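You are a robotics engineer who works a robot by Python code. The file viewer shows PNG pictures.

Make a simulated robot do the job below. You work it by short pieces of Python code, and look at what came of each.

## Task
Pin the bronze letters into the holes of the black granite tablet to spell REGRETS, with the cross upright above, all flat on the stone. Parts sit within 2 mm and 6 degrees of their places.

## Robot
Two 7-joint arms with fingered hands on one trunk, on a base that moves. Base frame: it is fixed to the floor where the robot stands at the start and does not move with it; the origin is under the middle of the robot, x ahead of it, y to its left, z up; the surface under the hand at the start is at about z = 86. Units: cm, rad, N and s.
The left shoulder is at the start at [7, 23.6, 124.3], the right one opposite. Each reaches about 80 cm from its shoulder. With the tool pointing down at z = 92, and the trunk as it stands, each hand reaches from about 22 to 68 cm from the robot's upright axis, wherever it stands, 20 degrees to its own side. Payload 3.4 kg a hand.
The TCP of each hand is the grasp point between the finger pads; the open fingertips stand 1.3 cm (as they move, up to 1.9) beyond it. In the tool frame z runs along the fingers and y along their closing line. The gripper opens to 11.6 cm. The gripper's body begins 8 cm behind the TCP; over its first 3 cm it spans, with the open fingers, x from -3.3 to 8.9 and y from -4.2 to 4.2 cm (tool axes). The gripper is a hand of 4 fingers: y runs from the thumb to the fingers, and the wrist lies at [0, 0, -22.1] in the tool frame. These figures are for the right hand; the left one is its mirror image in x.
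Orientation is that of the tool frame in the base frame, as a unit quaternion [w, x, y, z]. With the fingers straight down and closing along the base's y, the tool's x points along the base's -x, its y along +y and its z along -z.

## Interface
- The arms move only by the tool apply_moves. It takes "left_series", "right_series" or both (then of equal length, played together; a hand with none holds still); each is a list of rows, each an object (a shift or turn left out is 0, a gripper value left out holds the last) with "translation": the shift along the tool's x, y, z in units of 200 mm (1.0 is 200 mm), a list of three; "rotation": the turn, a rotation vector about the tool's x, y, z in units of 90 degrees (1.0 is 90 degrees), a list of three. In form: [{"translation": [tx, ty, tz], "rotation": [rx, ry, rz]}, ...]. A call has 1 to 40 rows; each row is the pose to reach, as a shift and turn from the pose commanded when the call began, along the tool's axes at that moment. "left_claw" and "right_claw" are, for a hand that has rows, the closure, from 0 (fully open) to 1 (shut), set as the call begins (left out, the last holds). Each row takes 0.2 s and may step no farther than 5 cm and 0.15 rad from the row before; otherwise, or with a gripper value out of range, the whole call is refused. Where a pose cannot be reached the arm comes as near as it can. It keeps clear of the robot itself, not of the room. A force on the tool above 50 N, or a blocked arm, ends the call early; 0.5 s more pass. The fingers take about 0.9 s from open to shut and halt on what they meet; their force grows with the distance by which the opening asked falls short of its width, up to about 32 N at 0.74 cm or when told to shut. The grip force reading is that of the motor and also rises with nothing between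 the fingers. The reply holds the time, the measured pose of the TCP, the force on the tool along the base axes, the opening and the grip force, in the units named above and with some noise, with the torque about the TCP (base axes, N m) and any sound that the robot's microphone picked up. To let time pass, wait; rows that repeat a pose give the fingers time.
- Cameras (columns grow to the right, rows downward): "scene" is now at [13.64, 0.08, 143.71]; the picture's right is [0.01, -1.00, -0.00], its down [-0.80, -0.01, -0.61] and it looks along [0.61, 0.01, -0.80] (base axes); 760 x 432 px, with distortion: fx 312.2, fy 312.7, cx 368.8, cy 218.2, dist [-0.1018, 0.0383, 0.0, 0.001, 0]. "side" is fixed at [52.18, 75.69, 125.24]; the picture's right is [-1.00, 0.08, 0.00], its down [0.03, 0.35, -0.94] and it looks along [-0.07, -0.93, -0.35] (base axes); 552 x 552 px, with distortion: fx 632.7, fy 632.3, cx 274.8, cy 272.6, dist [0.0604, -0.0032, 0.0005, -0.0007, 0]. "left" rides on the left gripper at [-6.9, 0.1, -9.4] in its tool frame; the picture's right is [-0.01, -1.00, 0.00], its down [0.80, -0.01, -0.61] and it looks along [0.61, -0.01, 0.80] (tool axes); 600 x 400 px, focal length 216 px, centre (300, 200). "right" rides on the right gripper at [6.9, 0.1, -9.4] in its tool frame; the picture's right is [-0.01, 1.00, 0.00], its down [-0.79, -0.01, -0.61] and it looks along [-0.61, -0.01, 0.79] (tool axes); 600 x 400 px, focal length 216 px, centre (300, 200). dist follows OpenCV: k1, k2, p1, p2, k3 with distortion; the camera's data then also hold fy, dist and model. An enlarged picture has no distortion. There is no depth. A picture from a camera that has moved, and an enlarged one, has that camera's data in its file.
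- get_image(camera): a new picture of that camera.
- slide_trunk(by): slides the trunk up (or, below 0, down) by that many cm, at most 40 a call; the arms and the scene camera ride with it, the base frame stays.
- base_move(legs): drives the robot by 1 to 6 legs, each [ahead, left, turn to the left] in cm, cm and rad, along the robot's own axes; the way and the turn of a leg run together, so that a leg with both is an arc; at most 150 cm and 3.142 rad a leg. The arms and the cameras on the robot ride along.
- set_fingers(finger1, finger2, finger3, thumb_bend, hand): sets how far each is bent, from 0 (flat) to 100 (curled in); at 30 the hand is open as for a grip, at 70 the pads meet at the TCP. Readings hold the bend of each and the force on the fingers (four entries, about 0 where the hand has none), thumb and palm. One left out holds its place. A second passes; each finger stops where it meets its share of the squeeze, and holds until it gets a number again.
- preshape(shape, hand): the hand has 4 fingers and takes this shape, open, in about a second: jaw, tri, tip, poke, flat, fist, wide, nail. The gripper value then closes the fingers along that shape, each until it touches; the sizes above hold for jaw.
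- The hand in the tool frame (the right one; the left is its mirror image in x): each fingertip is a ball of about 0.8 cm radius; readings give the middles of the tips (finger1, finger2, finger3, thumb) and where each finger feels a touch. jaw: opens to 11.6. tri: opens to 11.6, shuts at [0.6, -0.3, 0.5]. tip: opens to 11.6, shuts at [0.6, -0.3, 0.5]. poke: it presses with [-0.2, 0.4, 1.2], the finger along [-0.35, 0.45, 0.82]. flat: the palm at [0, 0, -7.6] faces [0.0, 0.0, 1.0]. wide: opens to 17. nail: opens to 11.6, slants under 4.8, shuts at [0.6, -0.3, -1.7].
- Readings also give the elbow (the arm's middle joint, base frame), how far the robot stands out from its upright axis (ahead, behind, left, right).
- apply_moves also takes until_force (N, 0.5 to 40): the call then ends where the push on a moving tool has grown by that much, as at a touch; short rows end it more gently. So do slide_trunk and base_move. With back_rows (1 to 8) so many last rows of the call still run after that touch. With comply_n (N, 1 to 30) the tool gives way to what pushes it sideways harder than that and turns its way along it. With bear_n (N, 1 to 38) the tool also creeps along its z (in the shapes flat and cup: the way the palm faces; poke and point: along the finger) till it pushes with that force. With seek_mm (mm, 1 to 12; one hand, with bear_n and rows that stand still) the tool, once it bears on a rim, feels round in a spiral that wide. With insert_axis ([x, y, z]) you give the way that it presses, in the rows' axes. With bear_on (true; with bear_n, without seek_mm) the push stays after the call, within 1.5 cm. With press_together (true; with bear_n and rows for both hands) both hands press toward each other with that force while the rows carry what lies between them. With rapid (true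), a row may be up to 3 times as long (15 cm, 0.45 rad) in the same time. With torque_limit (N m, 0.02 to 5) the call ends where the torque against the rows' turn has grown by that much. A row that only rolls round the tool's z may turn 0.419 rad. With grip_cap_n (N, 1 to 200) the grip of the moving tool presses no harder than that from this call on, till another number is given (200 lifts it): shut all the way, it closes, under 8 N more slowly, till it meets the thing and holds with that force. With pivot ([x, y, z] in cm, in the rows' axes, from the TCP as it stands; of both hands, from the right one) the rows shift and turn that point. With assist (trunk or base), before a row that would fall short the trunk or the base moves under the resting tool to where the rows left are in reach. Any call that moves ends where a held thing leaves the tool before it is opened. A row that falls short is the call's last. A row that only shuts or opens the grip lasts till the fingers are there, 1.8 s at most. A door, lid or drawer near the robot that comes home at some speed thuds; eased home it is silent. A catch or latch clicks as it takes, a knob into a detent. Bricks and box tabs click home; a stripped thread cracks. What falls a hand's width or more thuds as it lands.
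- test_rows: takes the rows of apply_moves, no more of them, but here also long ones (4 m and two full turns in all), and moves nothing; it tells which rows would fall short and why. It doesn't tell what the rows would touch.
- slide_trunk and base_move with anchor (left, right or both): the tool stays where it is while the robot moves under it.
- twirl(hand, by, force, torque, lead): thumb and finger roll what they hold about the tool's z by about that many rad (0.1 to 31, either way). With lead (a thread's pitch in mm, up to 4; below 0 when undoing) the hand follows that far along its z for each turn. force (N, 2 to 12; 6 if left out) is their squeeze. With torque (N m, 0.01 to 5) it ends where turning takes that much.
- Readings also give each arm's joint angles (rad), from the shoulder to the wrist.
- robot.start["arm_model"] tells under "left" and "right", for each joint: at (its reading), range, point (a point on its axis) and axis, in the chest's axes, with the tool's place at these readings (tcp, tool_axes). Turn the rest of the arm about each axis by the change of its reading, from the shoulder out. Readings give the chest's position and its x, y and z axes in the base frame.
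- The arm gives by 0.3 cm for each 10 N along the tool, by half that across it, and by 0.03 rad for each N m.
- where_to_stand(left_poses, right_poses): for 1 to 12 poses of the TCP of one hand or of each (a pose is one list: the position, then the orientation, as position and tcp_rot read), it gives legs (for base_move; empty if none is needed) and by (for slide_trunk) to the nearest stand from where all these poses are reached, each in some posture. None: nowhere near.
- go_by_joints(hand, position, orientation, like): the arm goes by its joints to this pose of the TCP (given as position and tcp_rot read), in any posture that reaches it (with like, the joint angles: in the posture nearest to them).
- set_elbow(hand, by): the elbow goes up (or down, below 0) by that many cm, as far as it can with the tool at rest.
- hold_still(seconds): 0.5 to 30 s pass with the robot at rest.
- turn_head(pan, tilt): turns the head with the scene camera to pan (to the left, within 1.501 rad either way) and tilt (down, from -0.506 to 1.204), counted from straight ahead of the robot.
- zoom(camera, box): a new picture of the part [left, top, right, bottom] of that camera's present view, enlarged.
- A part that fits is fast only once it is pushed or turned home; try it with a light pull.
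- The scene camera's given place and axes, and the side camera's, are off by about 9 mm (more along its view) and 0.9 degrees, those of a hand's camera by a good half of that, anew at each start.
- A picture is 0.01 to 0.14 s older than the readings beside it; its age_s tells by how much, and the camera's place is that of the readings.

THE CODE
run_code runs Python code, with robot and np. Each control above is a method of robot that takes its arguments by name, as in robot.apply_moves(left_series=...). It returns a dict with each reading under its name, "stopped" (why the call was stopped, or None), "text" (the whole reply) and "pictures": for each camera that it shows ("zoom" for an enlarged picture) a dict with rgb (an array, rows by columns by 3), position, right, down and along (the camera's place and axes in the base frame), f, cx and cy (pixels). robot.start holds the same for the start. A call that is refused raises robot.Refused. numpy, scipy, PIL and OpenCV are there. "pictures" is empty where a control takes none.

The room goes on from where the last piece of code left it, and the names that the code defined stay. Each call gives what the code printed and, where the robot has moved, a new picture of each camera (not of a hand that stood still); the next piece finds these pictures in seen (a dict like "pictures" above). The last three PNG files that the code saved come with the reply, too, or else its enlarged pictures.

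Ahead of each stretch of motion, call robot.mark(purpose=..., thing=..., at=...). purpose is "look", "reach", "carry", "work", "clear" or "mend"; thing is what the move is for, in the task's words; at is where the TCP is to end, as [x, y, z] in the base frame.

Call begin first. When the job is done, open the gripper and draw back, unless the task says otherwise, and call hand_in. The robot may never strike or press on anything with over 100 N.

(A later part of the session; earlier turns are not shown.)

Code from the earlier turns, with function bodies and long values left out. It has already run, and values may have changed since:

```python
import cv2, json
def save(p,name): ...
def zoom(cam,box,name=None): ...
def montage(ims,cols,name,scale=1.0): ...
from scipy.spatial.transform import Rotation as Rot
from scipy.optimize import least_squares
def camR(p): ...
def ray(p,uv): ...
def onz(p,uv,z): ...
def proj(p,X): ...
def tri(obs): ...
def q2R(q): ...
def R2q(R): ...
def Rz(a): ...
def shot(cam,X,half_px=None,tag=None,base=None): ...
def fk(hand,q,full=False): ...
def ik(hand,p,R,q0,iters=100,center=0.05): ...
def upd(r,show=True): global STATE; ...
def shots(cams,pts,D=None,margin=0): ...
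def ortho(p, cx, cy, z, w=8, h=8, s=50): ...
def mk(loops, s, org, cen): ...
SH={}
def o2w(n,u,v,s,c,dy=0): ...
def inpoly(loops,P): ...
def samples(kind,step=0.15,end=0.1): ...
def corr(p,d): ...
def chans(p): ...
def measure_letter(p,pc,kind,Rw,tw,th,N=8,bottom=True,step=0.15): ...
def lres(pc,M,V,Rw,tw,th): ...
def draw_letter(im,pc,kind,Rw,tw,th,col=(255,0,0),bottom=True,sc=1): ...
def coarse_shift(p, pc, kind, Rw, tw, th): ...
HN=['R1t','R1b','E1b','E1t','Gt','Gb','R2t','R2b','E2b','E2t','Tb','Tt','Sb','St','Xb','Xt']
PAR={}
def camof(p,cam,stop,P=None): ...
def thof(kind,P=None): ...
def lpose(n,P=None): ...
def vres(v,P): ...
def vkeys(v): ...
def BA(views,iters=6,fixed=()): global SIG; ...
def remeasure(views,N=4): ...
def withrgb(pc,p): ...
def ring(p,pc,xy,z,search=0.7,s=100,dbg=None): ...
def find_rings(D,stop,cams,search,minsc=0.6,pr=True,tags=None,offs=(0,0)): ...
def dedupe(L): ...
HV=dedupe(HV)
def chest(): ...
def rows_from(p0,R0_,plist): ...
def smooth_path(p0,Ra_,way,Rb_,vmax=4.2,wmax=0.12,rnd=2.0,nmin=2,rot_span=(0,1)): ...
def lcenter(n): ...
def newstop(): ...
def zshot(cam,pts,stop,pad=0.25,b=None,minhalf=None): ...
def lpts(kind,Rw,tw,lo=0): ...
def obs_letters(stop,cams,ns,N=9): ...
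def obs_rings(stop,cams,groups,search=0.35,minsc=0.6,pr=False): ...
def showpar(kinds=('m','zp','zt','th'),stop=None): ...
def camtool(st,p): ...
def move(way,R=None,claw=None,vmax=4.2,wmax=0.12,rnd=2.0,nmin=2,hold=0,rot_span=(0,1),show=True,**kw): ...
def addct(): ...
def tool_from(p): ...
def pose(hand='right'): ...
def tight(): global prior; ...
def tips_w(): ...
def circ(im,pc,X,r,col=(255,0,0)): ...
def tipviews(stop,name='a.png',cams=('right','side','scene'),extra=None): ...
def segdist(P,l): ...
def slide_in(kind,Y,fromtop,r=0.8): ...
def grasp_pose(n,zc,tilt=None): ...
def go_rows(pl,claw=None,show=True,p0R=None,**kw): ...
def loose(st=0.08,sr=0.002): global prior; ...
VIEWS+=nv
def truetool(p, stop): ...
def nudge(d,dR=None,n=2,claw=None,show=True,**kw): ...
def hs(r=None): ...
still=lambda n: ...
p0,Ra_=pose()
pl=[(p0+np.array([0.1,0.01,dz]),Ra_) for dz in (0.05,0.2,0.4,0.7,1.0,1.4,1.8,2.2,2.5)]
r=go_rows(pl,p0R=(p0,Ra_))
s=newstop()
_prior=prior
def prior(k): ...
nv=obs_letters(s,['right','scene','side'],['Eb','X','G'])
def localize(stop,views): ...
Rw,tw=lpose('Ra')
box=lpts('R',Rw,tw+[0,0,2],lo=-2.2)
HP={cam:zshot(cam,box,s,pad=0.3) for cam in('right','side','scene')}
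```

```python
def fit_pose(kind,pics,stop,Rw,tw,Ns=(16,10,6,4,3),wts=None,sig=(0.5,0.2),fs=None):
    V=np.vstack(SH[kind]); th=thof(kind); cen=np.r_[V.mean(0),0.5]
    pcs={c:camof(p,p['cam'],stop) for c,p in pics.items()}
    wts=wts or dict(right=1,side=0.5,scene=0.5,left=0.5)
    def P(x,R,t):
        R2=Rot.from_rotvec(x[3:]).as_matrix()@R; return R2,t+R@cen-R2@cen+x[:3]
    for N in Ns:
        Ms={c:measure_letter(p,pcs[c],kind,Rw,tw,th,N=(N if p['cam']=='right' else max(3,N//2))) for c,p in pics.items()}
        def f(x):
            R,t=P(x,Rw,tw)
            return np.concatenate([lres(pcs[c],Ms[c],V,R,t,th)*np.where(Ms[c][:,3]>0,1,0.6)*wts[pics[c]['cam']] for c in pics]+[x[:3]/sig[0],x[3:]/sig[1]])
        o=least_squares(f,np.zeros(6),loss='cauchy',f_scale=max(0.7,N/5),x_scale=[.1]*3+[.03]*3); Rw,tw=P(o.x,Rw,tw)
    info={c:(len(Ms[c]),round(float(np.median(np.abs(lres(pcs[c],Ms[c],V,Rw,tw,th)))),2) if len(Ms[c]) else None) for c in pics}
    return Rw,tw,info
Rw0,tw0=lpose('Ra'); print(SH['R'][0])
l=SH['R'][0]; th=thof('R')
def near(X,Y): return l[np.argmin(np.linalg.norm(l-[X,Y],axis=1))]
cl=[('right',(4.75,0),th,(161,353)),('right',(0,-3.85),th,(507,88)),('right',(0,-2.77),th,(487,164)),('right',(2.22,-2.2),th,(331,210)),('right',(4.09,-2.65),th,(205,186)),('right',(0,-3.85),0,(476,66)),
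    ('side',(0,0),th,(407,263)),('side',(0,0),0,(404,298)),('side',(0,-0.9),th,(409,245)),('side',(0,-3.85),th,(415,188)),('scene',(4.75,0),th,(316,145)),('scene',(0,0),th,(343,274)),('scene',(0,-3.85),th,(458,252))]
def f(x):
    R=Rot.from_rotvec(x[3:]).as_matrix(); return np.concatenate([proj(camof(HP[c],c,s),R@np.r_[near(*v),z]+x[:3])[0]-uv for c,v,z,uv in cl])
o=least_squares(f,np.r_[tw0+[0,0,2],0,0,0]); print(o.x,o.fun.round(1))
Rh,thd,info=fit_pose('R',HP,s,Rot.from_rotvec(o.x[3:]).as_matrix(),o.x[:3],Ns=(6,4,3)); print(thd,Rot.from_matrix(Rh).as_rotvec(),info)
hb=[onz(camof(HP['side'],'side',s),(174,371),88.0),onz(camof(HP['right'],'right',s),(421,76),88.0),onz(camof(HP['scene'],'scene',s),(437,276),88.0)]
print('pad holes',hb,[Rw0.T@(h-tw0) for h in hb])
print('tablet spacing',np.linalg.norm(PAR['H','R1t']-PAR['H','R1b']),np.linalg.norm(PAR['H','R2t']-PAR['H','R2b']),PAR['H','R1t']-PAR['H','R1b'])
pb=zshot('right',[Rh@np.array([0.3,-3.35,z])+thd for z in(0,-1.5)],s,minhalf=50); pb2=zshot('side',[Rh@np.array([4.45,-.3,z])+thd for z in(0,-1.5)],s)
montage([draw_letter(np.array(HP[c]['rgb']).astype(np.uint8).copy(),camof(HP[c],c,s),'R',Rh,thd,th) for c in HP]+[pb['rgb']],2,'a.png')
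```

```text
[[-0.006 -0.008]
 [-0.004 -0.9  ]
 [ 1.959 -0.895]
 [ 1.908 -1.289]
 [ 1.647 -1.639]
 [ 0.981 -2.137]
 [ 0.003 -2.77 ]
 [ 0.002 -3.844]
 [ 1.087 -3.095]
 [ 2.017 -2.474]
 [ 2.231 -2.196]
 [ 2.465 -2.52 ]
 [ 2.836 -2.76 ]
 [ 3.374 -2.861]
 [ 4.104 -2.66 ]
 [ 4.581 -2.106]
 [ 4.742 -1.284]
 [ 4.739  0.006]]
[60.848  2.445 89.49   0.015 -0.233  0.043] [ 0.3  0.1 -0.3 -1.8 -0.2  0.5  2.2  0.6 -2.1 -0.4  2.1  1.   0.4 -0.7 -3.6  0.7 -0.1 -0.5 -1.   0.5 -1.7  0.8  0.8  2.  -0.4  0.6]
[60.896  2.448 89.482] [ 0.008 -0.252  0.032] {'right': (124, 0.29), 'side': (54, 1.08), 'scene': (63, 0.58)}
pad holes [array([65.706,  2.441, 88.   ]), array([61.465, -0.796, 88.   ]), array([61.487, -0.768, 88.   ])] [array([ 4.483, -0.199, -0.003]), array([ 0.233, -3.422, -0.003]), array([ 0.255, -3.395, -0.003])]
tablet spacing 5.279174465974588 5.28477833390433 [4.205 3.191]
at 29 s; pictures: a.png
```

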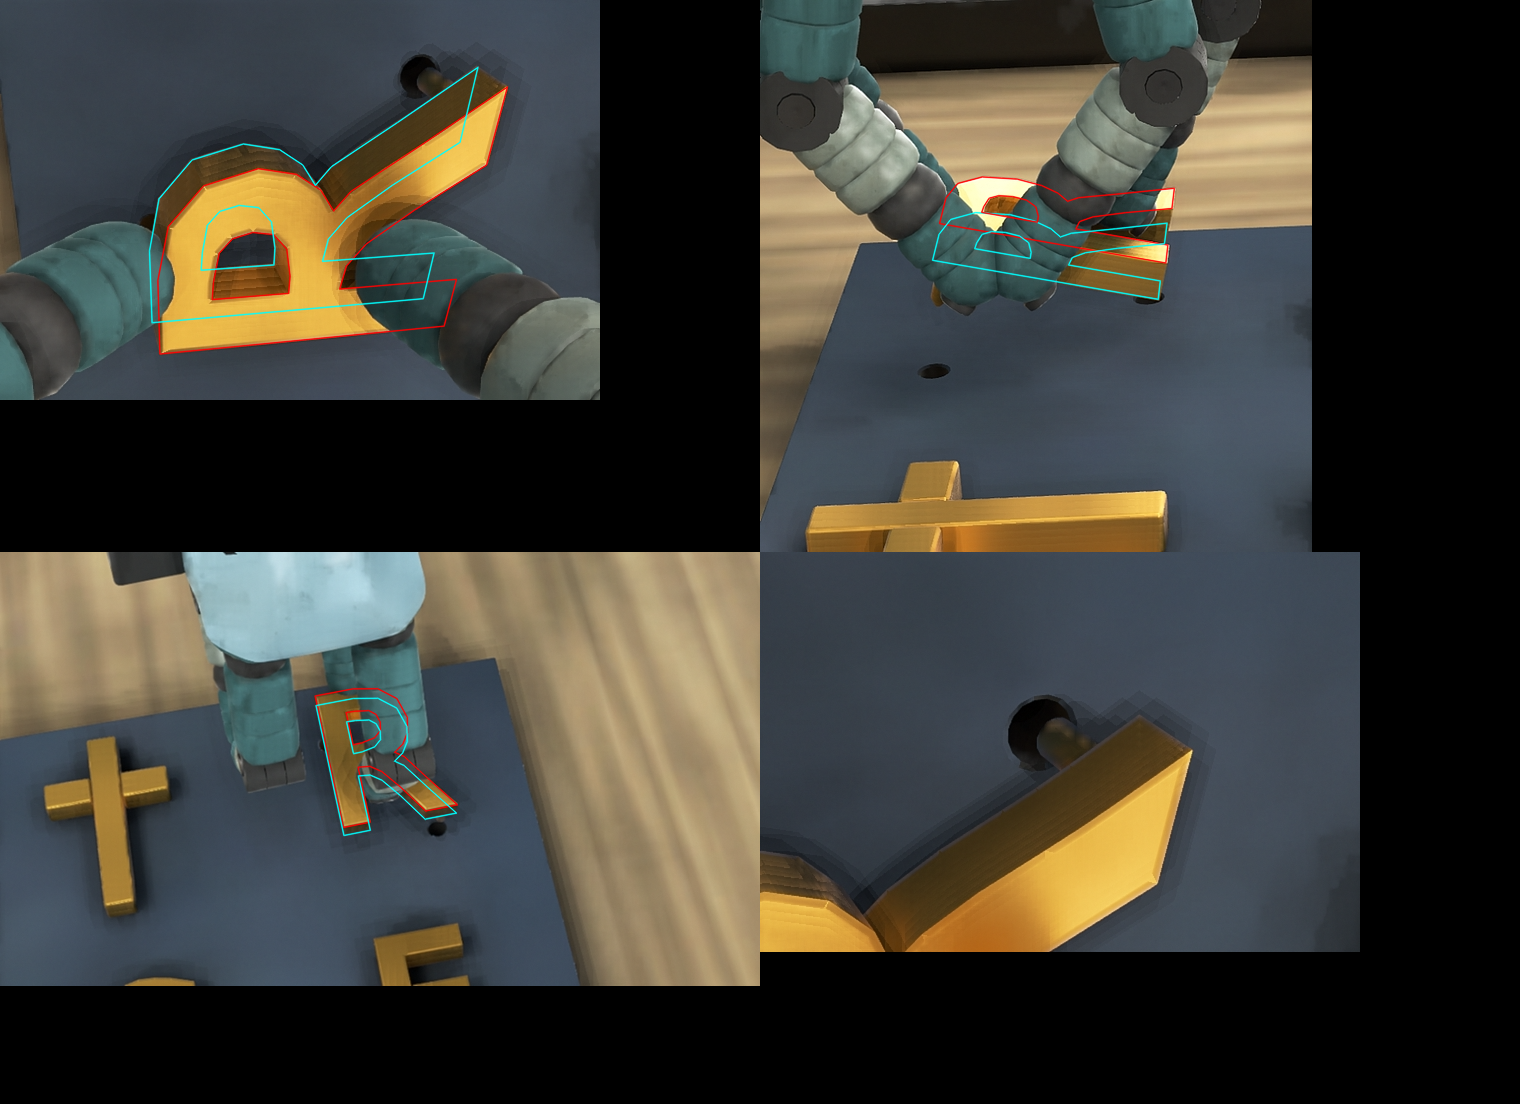

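```python
PINS=dict(R=np.array([[4.495,-0.25],[0.245,-3.39]]))
pc=camof(pb,'right',s)
for L in (0.7,0.8,0.9,1.0,1.1): print(L,proj(pc,Rh@np.r_[PINS['R'][1],-L]+thd)[0], 'px/cm',pc['f']/((Rh@np.r_[PINS['R'][1],-L]+thd-pc['position'])@pc['along']))
def vtool(stop,p=None):
    p=p or robot.get_image(camera='right')['pictures']['right']
    return tool_from(corr(p,PAR.get(('s','right',stop),np.zeros(6))))
pt,Rt=vtool(s)
INH=(Rt.T@Rh,Rt.T@(thd-pt)); print(INH)
def tool_for(Rw,tw,inh=None):
    inh=inh or INH; R=Rw@inh[0].T; return tw-R@inh[1],R
pd,Rd=tool_for(Rw0,tw0+[0,0,1.5]); print(pt,pd)
rv=Rot.from_matrix(Rw0@Rh.T).as_rotvec(); pin=np.r_[PINS['R'][1],-1.05]; a=Rh@pin+thd; b=Rw0@pin+tw0+[0,0,1.5]; print(a,b)
pl=[]
for f_ in (0.08,0.25,0.5,0.75,0.92,1.0):
    R=Rot.from_rotvec(rv*f_).as_matrix()@Rh; pl.append(tool_for(R,a+(b-a)*f_-R@pin))
robot.mark(purpose='mend',thing='bronze letter R (tilted in the fingers)',at=[float(x) for x in pd])
r=go_rows(pl,p0R=(pt,Rt)); hs()
def held(kind,refs,cams=('right','side','scene'),refcams=('right','scene'),Ns=(16,10,6,4,3),rings=None,name='a.png',draw=None):
    global INH,Rh,thd,HP,s
    s=newstop(); nv=obs_letters(s,refcams,refs) if refs else []
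    if rings:
        rv_,D=obs_rings(s,refcams,rings); nv+=rv_; print('rings',[(v['cam'],v['h']) for v in rv_])
    if nv: localize(s,nv)
    pt,Rt=vtool(s); Rh=Rt@INH[0]; thd=Rt@INH[1]+pt
    HP={c:zshot(c,lpts(kind,Rh,thd,lo=-1.8),s,pad=0.3) for c in cams}
    Rh,thd,info=fit_pose(kind,HP,s,Rh,thd,Ns=Ns)
    new=(Rt.T@Rh,Rt.T@(thd-pt)); cen=np.r_[SH[kind][0].mean(0),0.5]
    print('letter',thd,'rv',Rot.from_matrix(Rh).as_rotvec(),info,'\n slip in hand',new[0]@cen+new[1]-INH[0]@cen-INH[1],Rot.from_matrix(new[0]@INH[0].T).as_rotvec(),'tool',pt)
    INH=new; ims=[]
    for c in HP:
        pc=camof(HP[c],c,s); im=draw_letter(np.array(HP[c]['rgb']).astype(np.uint8).copy(),pc,kind,Rh,thd,thof(kind))
        for pn in PINS.get(kind,[]): circ(im,pc,Rh@np.r_[pn,-PL+0.18]+thd,0.18,(0,255,0))
        if draw: draw(im,pc)
        ims.append(im)
    montage(ims,2,name); return nv
PL=1.05
nv=held('R',['Eb','G'])
```

```text
0.7 [307.563 195.635] px/cm 113.18198979549484
0.8 [302.887 192.007] px/cm 112.46017070596135
0.9 [298.271 188.426] px/cm 111.74750008658192
1.0 [293.713 184.889] px/cm 111.04380510845665
1.1 [289.212 181.396] px/cm 110.3489172687875
(array([[ 0.052, -0.997, -0.061],
       [-0.968, -0.065,  0.244],
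       [-0.247,  0.046, -0.968]]), array([0.399, 3.142, 2.406]))
[63.984  3.031 91.92 ] [64.834  3.128 91.088]
[61.507 -0.92  88.512] [61.477 -0.764 88.453]
t 30.2 stop None | R [64.71, 3.32, 91.0] [0.069, 0.725, -0.677, -0.107] F [-1.1, 0.0, -0.9] M [0.04, -0.01, 0.01] w 1.74 gf 15.7
[[1.88, 2.46, 0.43], [-1.91, 0.52, 0.28], [-1.86, -0.5, 0.27], [1.9, -1.7, 0.25]] [59.0, 72.0, 72.0, 62.0] [13.2, 0.0, 0.1, 0.0, 12.9, 0.1] ['right_touch: [[2.19, 2.74, 1.34], -, -, [1.9, -1.25, 0.44]]']
right Eb [1. 0.] 0.97 182 | skip right G [-2.  1.] 0.4427255271968985
scene Eb [-2. -1.] 0.97 150 | scene G [-2. -1.] 0.97 168 | 
loc right [0.017, -0.0137, 0.0291, -0.0001, -0.0002, -0.0002] rms 0.089
loc scene [0.0062, -0.0013, 0.0029, 0.0, 0.0004, -0.0002] rms 0.055
letter [61.195  2.638 89.466] rv [-0.022 -0.003  0.013] {'right': (124, 0.23), 'side': (63, 0.62), 'scene': (67, 0.17)} 
 slip in hand [ 0.019 -0.007 -0.016] [0.001 0.023 0.001] tool [64.799  3.201 91.091]
at 30 s; pictures: scene, right, side, a.png
```

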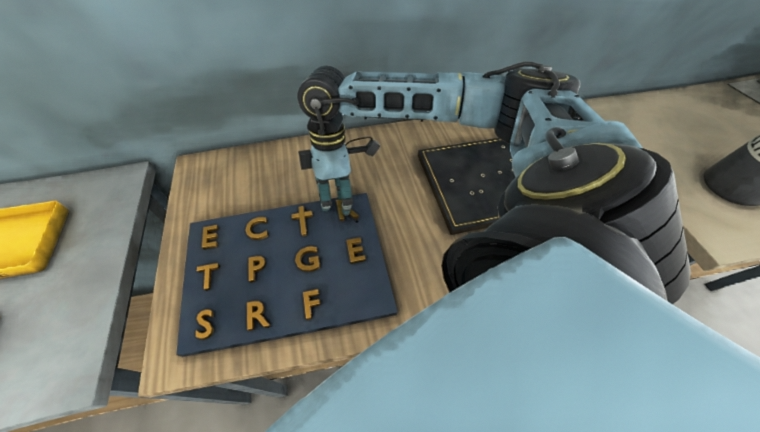

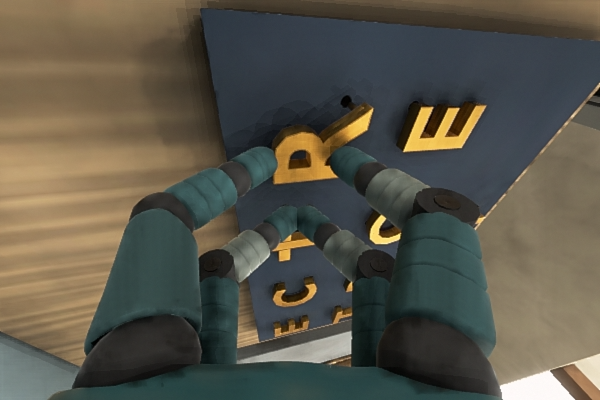

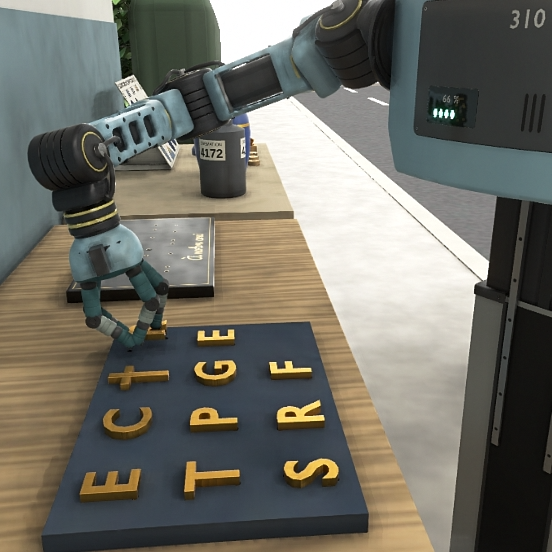

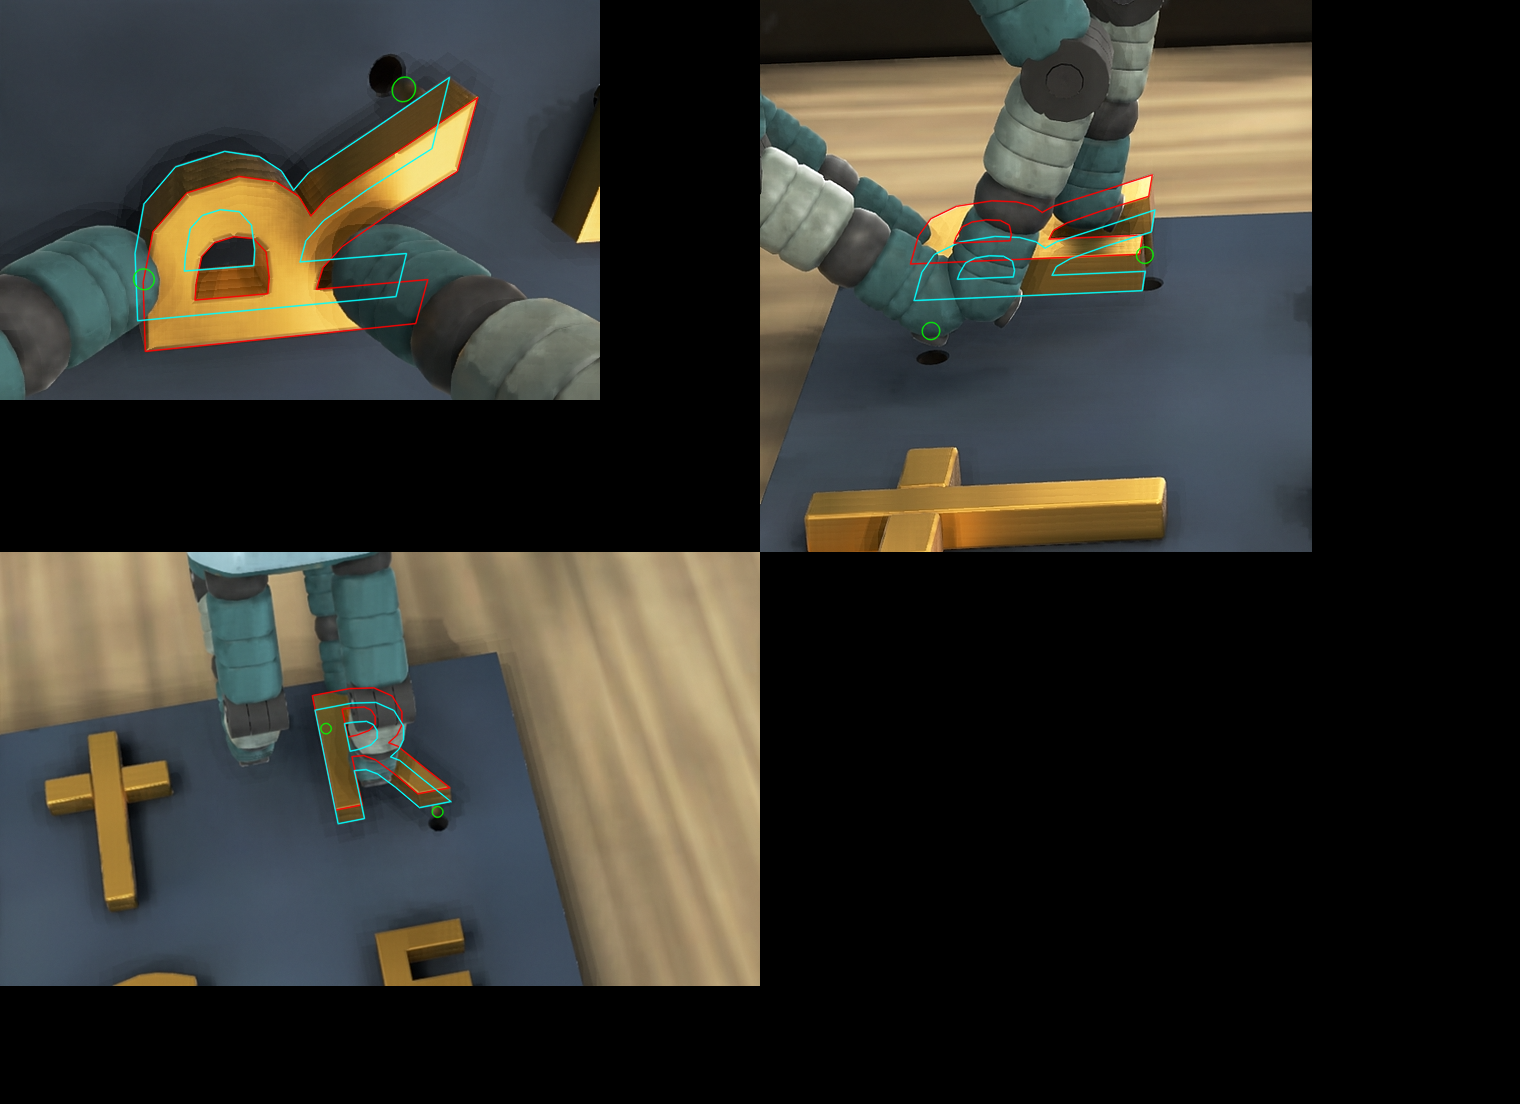

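```python
PL=1.1
def target(kind,slot):
    a,b=PINS[kind]; A,B=PAR['H',slot+'t'],PAR['H',slot+'b']
    ang=np.arctan2(*(A-B)[::-1])-np.arctan2(*(a-b)[::-1]); R=Rz(ang)
    return R,np.r_[(A+B)/2,PAR['zt',][0]]-R@np.r_[(a+b)/2,0]
Rg_,tg_=target('R','R1'); print(Rot.from_matrix(Rg_).as_rotvec(),tg_)
pt,Rt=vtool(s); pd,Rd=tool_for(Rg_,tg_+[0,0,PL+0.55])
pl=smooth_path(pt,Rt,[pt+[0,-0.5,1.2],pd+[0,1.0,1.0],pd],Rd,vmax=3.0,rnd=0.8); print(len(pl))
print(robot.test_rows(right_series=rows_from(pt,Rt,pl))['text'][:200])
robot.mark(purpose='carry',thing='bronze letter R',at=[float(x) for x in pd])
r=go_rows(pl,p0R=(pt,Rt)); hs(); print(r['right_elbow'],r['right_joint angles'])
def drawholes(im,pc):
    for h in HN:
        an=np.linspace(0,2*np.pi,30); X=np.r_[PAR['H',h],PAR['zt',]]+0.375*np.c_[np.cos(an),np.sin(an),0*an]
        if ((X-pc['position'])@pc['along']).min()>1: cv2.polylines(im,[np.round((proj(pc,X)-.5)*16).astype(np.int32)],True,(255,0,255),1,cv2.LINE_AA,4)
nv=held('R',[],rings=[['R1b','E1b'],['E1t'],['Gt'],['Gb'],['R1t']],draw=drawholes)
```

```text
[0.    0.    0.013] [ 63.32  -23.331  88.015]
13
every row is in reach
right fingertips at the last pose, as now bent (base frame): [[64.4, -24.8, 91.3], [66.1, -20.9, 91.2], [67.1, -20.8, 91.0], [68.4, -24.5, 90.4]]
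t 34.1 stop None | R [66.87, -22.74, 91.3] [0.063, 0.724, -0.677, -0.114] F [-0.1, 0.2, -0.6] M [0.0, -0.02, 0.05] w 1.68 gf 15.8
[[1.9, 2.39, 0.43], [-1.91, 0.52, 0.28], [-1.86, -0.5, 0.27], [1.87, -1.83, 0.43]] [59.0, 72.0, 72.0, 62.0] [13.5, 0.0, 0.0, 0.0, 13.2, 0.0] ['right_touch: [[2.02, 2.58, 1.25], -, -, [1.73, -1.29, 0.49]]']
[49.29, -35.81, 128.78] [0.562, 1.82, -1.124, 1.766, -1.237, 1.187, 0.407]
rings [('right', 'R1b'), ('right', 'E1b'), ('scene', 'R1t'), ('scene', 'R1b'), ('scene', 'E1b'), ('scene', 'E1t'), ('scene', 'Gt'), ('scene', 'Gb'), ('scene', 'R2t'), ('scene', 'Xb'), ('scene', 'Xt')]
loc right [0.0346, -0.02, -0.0213, 0.0002, 0.0002, 0.0002] rms 0.529
loc scene [0.018, -0.0023, 0.0079, 0.0001, -0.0, 0.0006] rms 0.226
letter [ 63.294 -23.368  89.712] rv [-0.012  0.011  0.018] {'right': (115, 0.31), 'side': (58, 0.75), 'scene': (112, 0.84)} 
 slip in hand [ 0.044 -0.075 -0.061] [-0.009  0.011 -0.005] tool [ 66.84  -22.787  91.291]
at 34 s; pictures: scene, right, side, a.png
```

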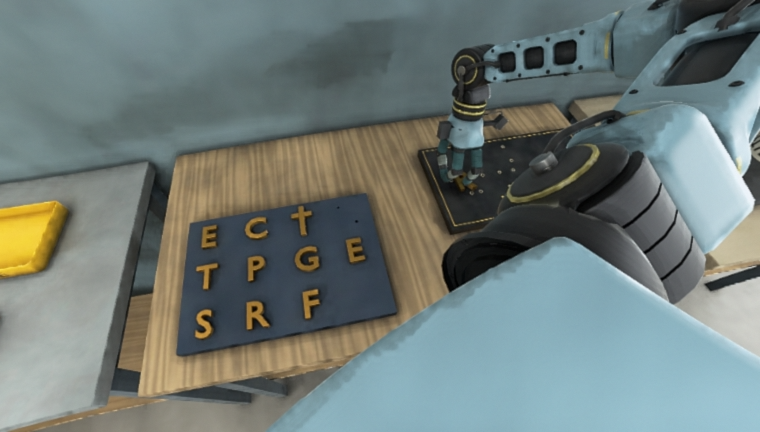

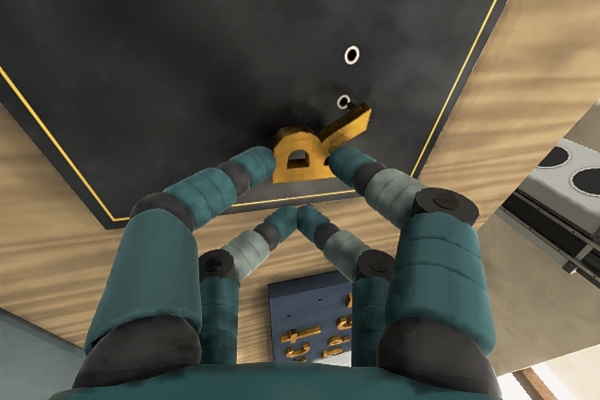

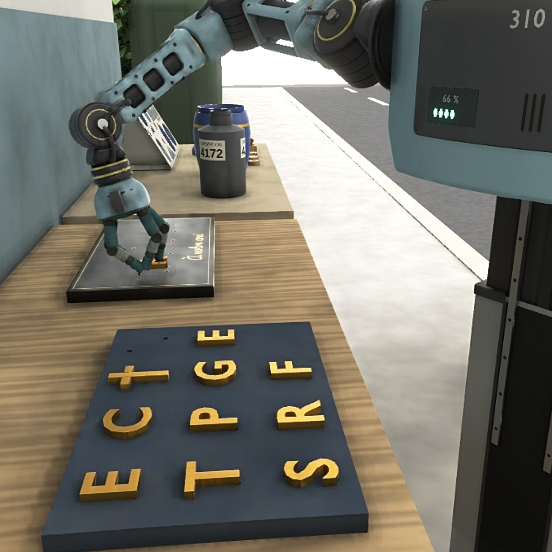

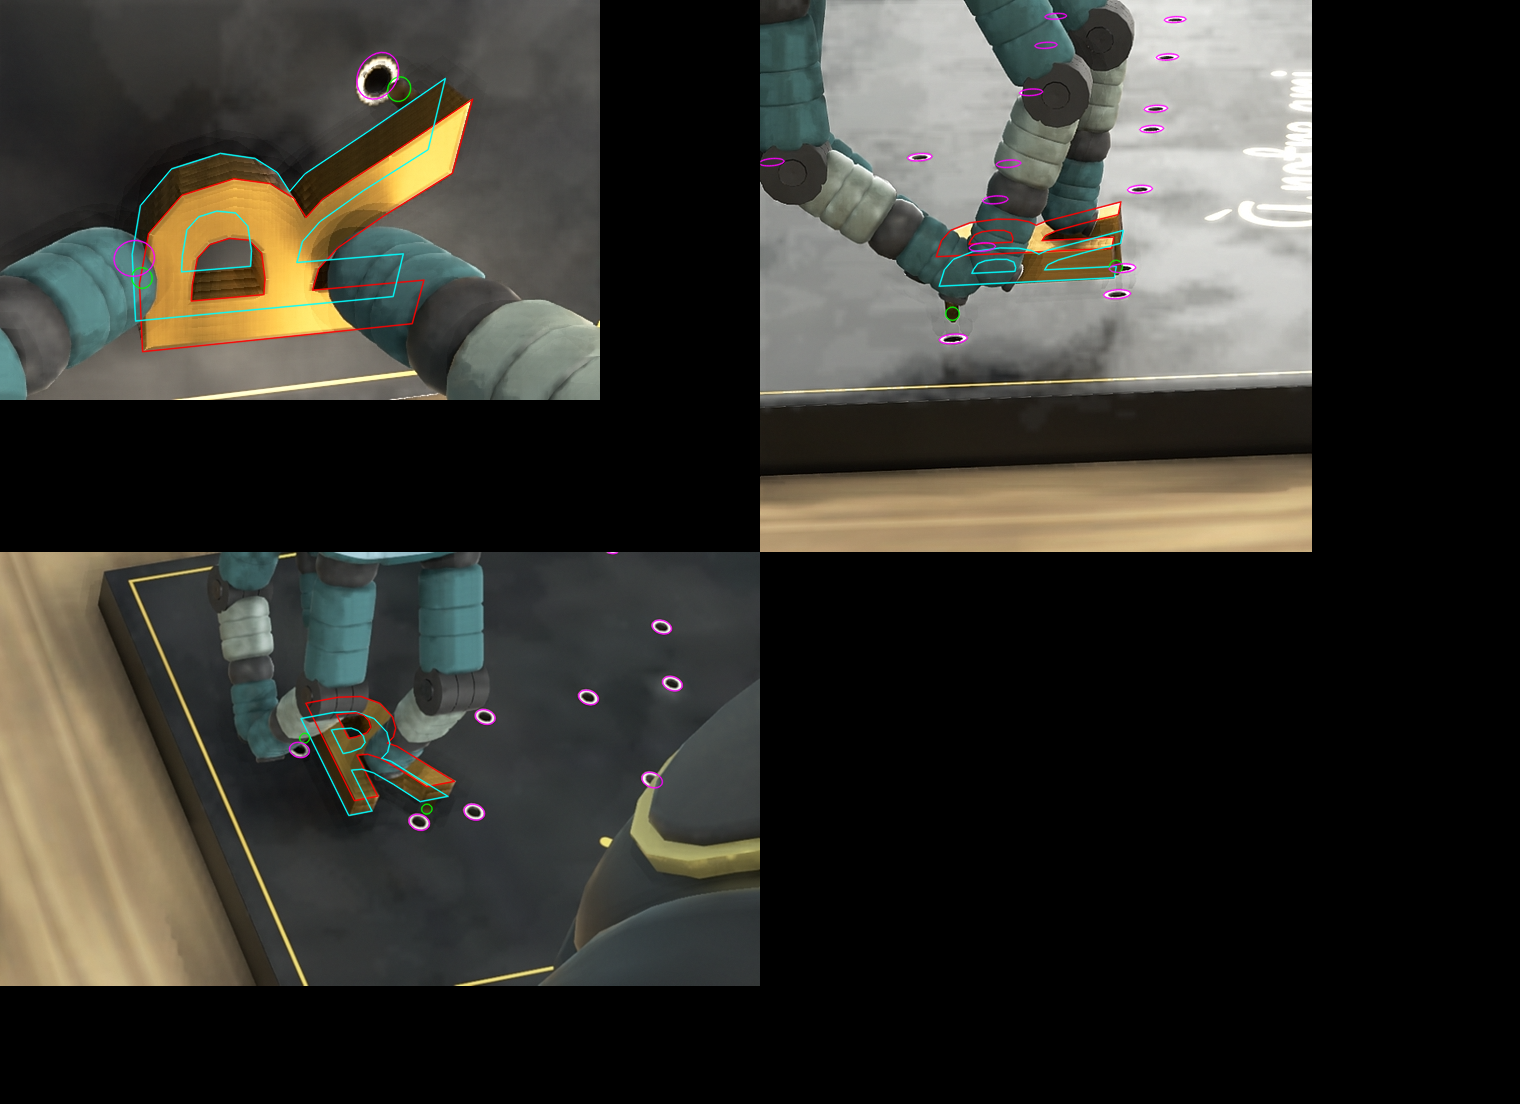

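```python
def pinerr(kind,slot):
    E=np.array([Rh@np.r_[pn,-PL]+thd-np.r_[PAR['H',slot+e],PAR['zt',]] for pn,e in zip(PINS[kind],'tb')]); print('pin tips - holes',E.round(3).tolist()); return E
pinerr('R','R1')
def insert(kind,slot,force=4,zend=-0.25):
    Rg_,tg_=target(kind,slot); pt,Rt=vtool(s)
    h0=(Rh@np.r_[PINS[kind].mean(0),0]+thd)[2]-tg_[2]
    hs_=[h0-0.1,(h0-0.1+PL+0.15)/2,PL+0.15]+list(np.arange(PL+0.03,PL-0.4,-0.12))+list(np.arange(PL-0.6,0.25,-0.17))+list(np.arange(0.2,zend,-0.1))
    pl=[tool_for(Rg_,tg_+[0,0,h]) for h in hs_]
    robot.mark(purpose='work',thing='bronze '+('cross' if kind=='X' else 'letter '+kind)+', pins into the tablet holes',at=[float(x) for x in tool_for(Rg_,tg_)[0]])
    r=go_rows(pl,p0R=(pt,Rt),until_force=force); hs(); return r
r=insert('R','R1')
nv=held('R',[],rings=[['E1b'],['E1t'],['Gt'],['Gb']],draw=drawholes); pinerr('R','R1')
```

```text
pin tips - holes [[-0.035, -0.027, 0.551], [-0.023, -0.051, 0.635]]
t 36.7 stop stopped in row 10 (right hand): the force on the tool changed by as much as was asked; the commanded pose now lies on the row's line, as far along as the tool got | R [66.9, -22.78, 89.99] [0.051, 0.722, -0.68, -0.117] F [1.3, -1.1, -0.6] M [-0.03, 0.01, -0.02] w 1.67 gf 15.9
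[[1.87, 2.3, 0.42], [-1.91, 0.52, 0.28], [-1.86, -0.5, 0.27], [1.85, -1.95, 0.39]] [60.0, 72.0, 72.0, 62.0] [13.2, 0.1, 0.1, 0.0, 14.2, 0.0] ['right_touch: [[1.83, 2.54, 1.39], -, -, [1.77, -1.41, 0.56]]']
rings [('right', 'E1b'), ('scene', 'R1b'), ('scene', 'E1b'), ('scene', 'E1t'), ('scene', 'Gt'), ('scene', 'Gb'), ('scene', 'R2t'), ('scene', 'Xb'), ('scene', 'Xt')]
loc right [0.0049, -0.0366, -0.0258, 0.0003, 0.0001, -0.0] rms 0.491
loc scene [0.0035, 0.0041, 0.0026, 0.0001, 0.0003, 0.0004] rms 0.145
letter [ 63.448 -23.36   88.297] rv [-0.011  0.033  0.026] {'right': (120, 0.33), 'side': (55, 1.16), 'scene': (97, 0.5)} 
 slip in hand [ 0.012 -0.068 -0.037] [-0.037  0.016 -0.008] tool [ 66.946 -22.78   89.867]
pin tips - holes [[0.094, 0.017, -0.962], [0.134, -0.039, -0.79]]
at 37 s; pictures: scene, right, side, a.png
```

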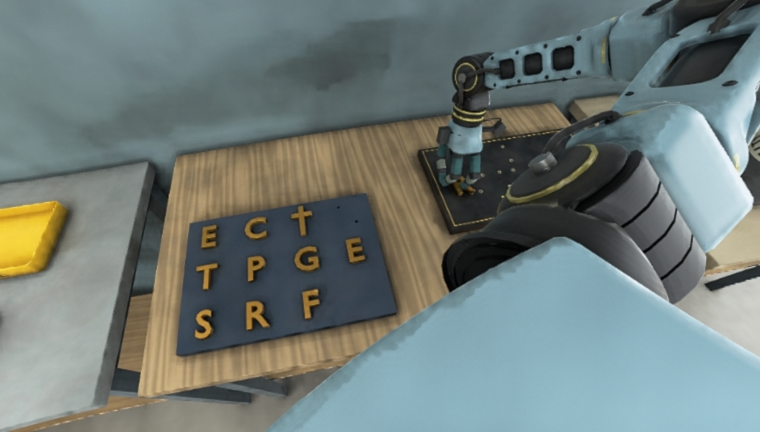

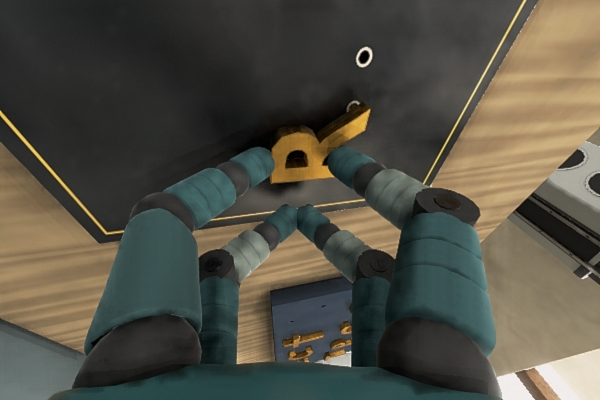

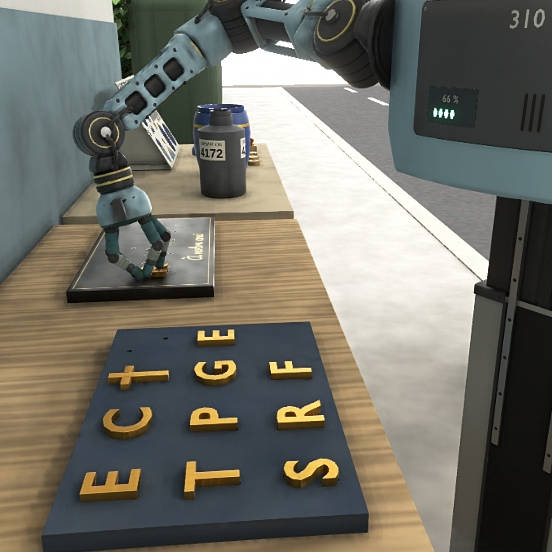

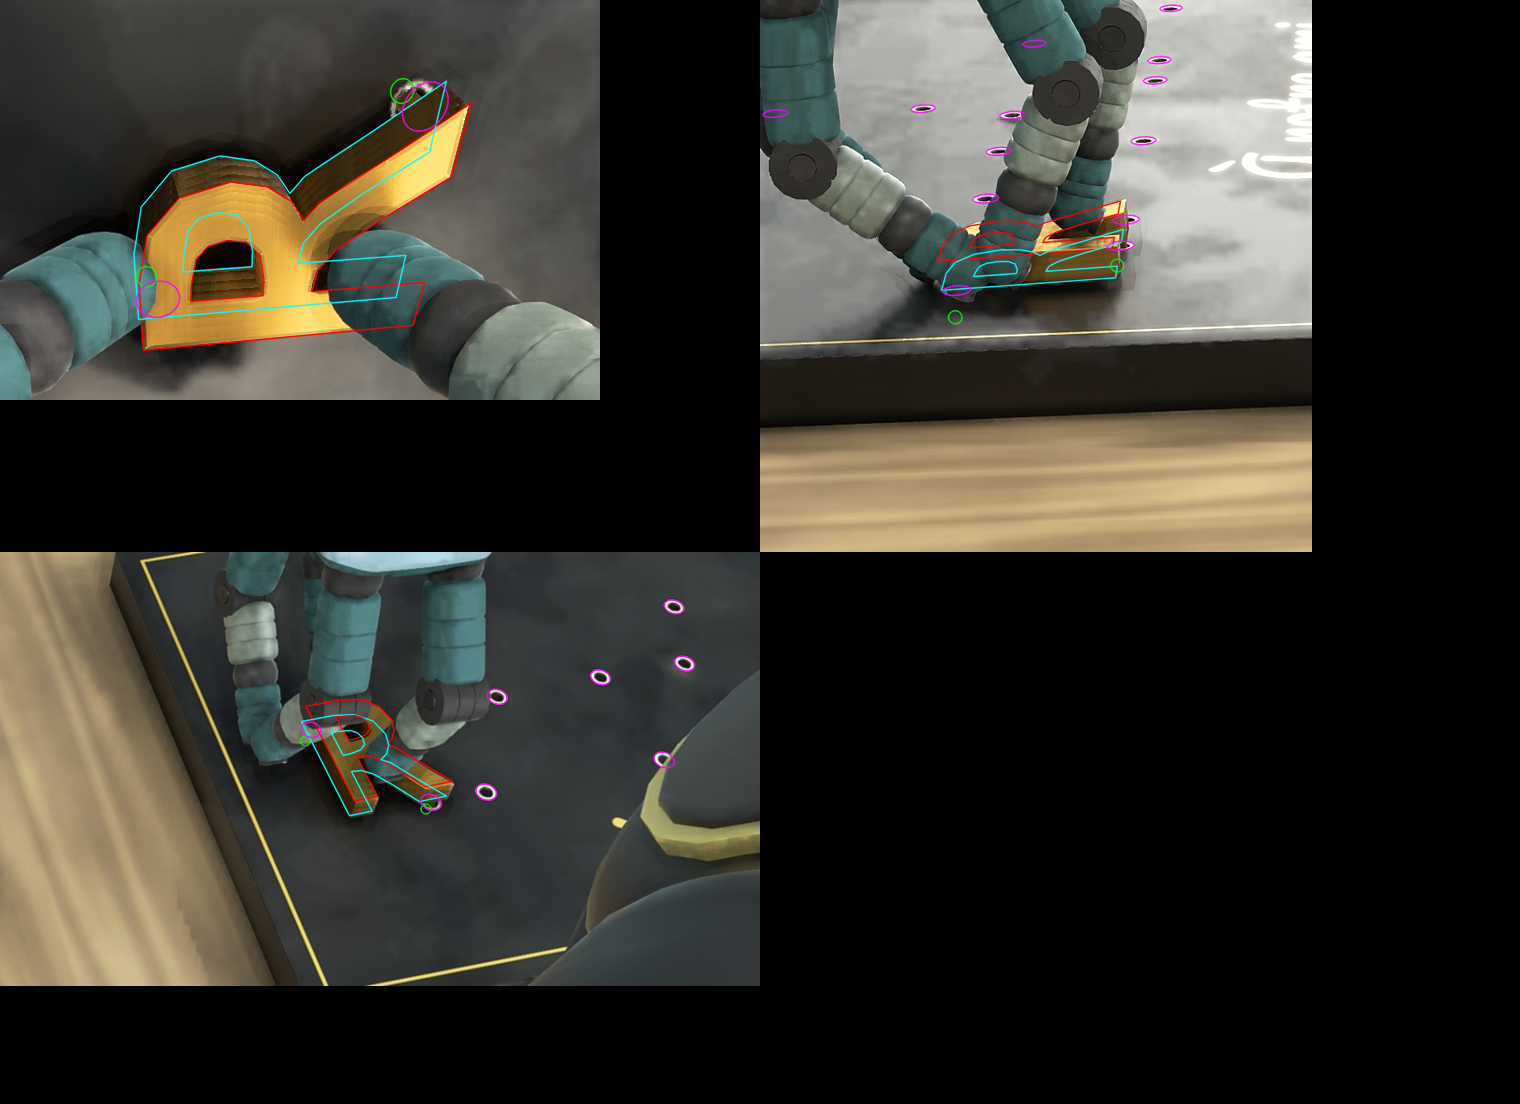

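```python
pt,Rt=vtool(s)
robot.mark(purpose='clear',thing='bronze letter R',at=[float(x) for x in pt+[0,0,3.0]])
pl=[(pt+[0,0,dz],Rt) for dz in (0,0.05,0.2,0.5,1.0,1.8,2.5,3.0)]
r=go_rows(pl,p0R=(pt,Rt),claw=0.56); hs()
def seated(kind,slot,rings,refs=[],cams=('right','side','scene'),name='a.png',draw=True):
    global s,HP
    s=newstop(); nv=obs_letters(s,['right'],refs) if refs else []
    if rings:
        rv_,D=obs_rings(s,['right']+(['scene'] if 'scene' in cams else []),rings); nv+=rv_; print('rings',[(v['cam'],v['h']) for v in rv_])
    if nv: localize(s,nv)
    Rg_,tg_=target(kind,slot); HP={c:zshot(c,lpts(kind,Rg_,tg_,lo=-0.5),s,pad=0.4) for c in cams}
    R,t,info=fit_pose(kind,HP,s,Rg_,tg_+[0,0,0.05])
    print('off target',t-tg_,'rv',Rot.from_matrix(R@Rg_.T).as_rotvec(),info,'corner heights',((np.c_[SH[kind][0],0*SH[kind][0][:,0]]@R.T+t)[:,2]-PAR['zt',][0]).round(2)[::3])
    ims=[]
    for c in HP:
        im=np.array(HP[c]['rgb']).astype(np.uint8).copy(); pc=camof(HP[c],c,s)
        if draw and c!='side': draw_letter(im,pc,kind,R,t,thof(kind)); drawholes(im,pc)
        ims.append(im)
    montage(ims,2,name); return R,t,nv
Rr,tr,nv=seated('R','R1',[['E1b'],['E1t'],['Gt'],['Gb']])
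```

```text
t 39.6 stop None | R [66.92, -22.7, 93.14] [0.051, 0.723, -0.679, -0.117] F [0.2, 0.2, 0.2] M [0.0, -0.01, -0.01] w 5.1 gf 0.2
[[1.87, 3.45, 0.53], [-1.97, 3.33, 0.52], [-1.96, -3.38, 0.52], [1.84, -3.37, 0.46]] [52.0, 52.0, 52.0, 52.0] [0.1, 0.0, 0.0, 0.0, 0.0, 0.1] []
rings [('right', 'E1b'), ('scene', 'E1b'), ('scene', 'E1t'), ('scene', 'Gt'), ('scene', 'Gb'), ('scene', 'R2t'), ('scene', 'Xb'), ('scene', 'Xt')]
loc right [0.0538, -0.0189, -0.023, 0.0003, 0.0004, 0.0003] rms 0.29
loc scene [0.0114, -0.0008, -0.0045, -0.0003, 0.0002, -0.0001] rms 0.162
off target [-0.033  0.034  0.004] rv [-0.     0.002 -0.001] {'right': (140, 0.16), 'side': (119, 0.27), 'scene': (129, 0.31)} corner heights [ 0.   -0.    0.   -0.   -0.   -0.01]
at 40 s; pictures: scene, right, side, a.png
```

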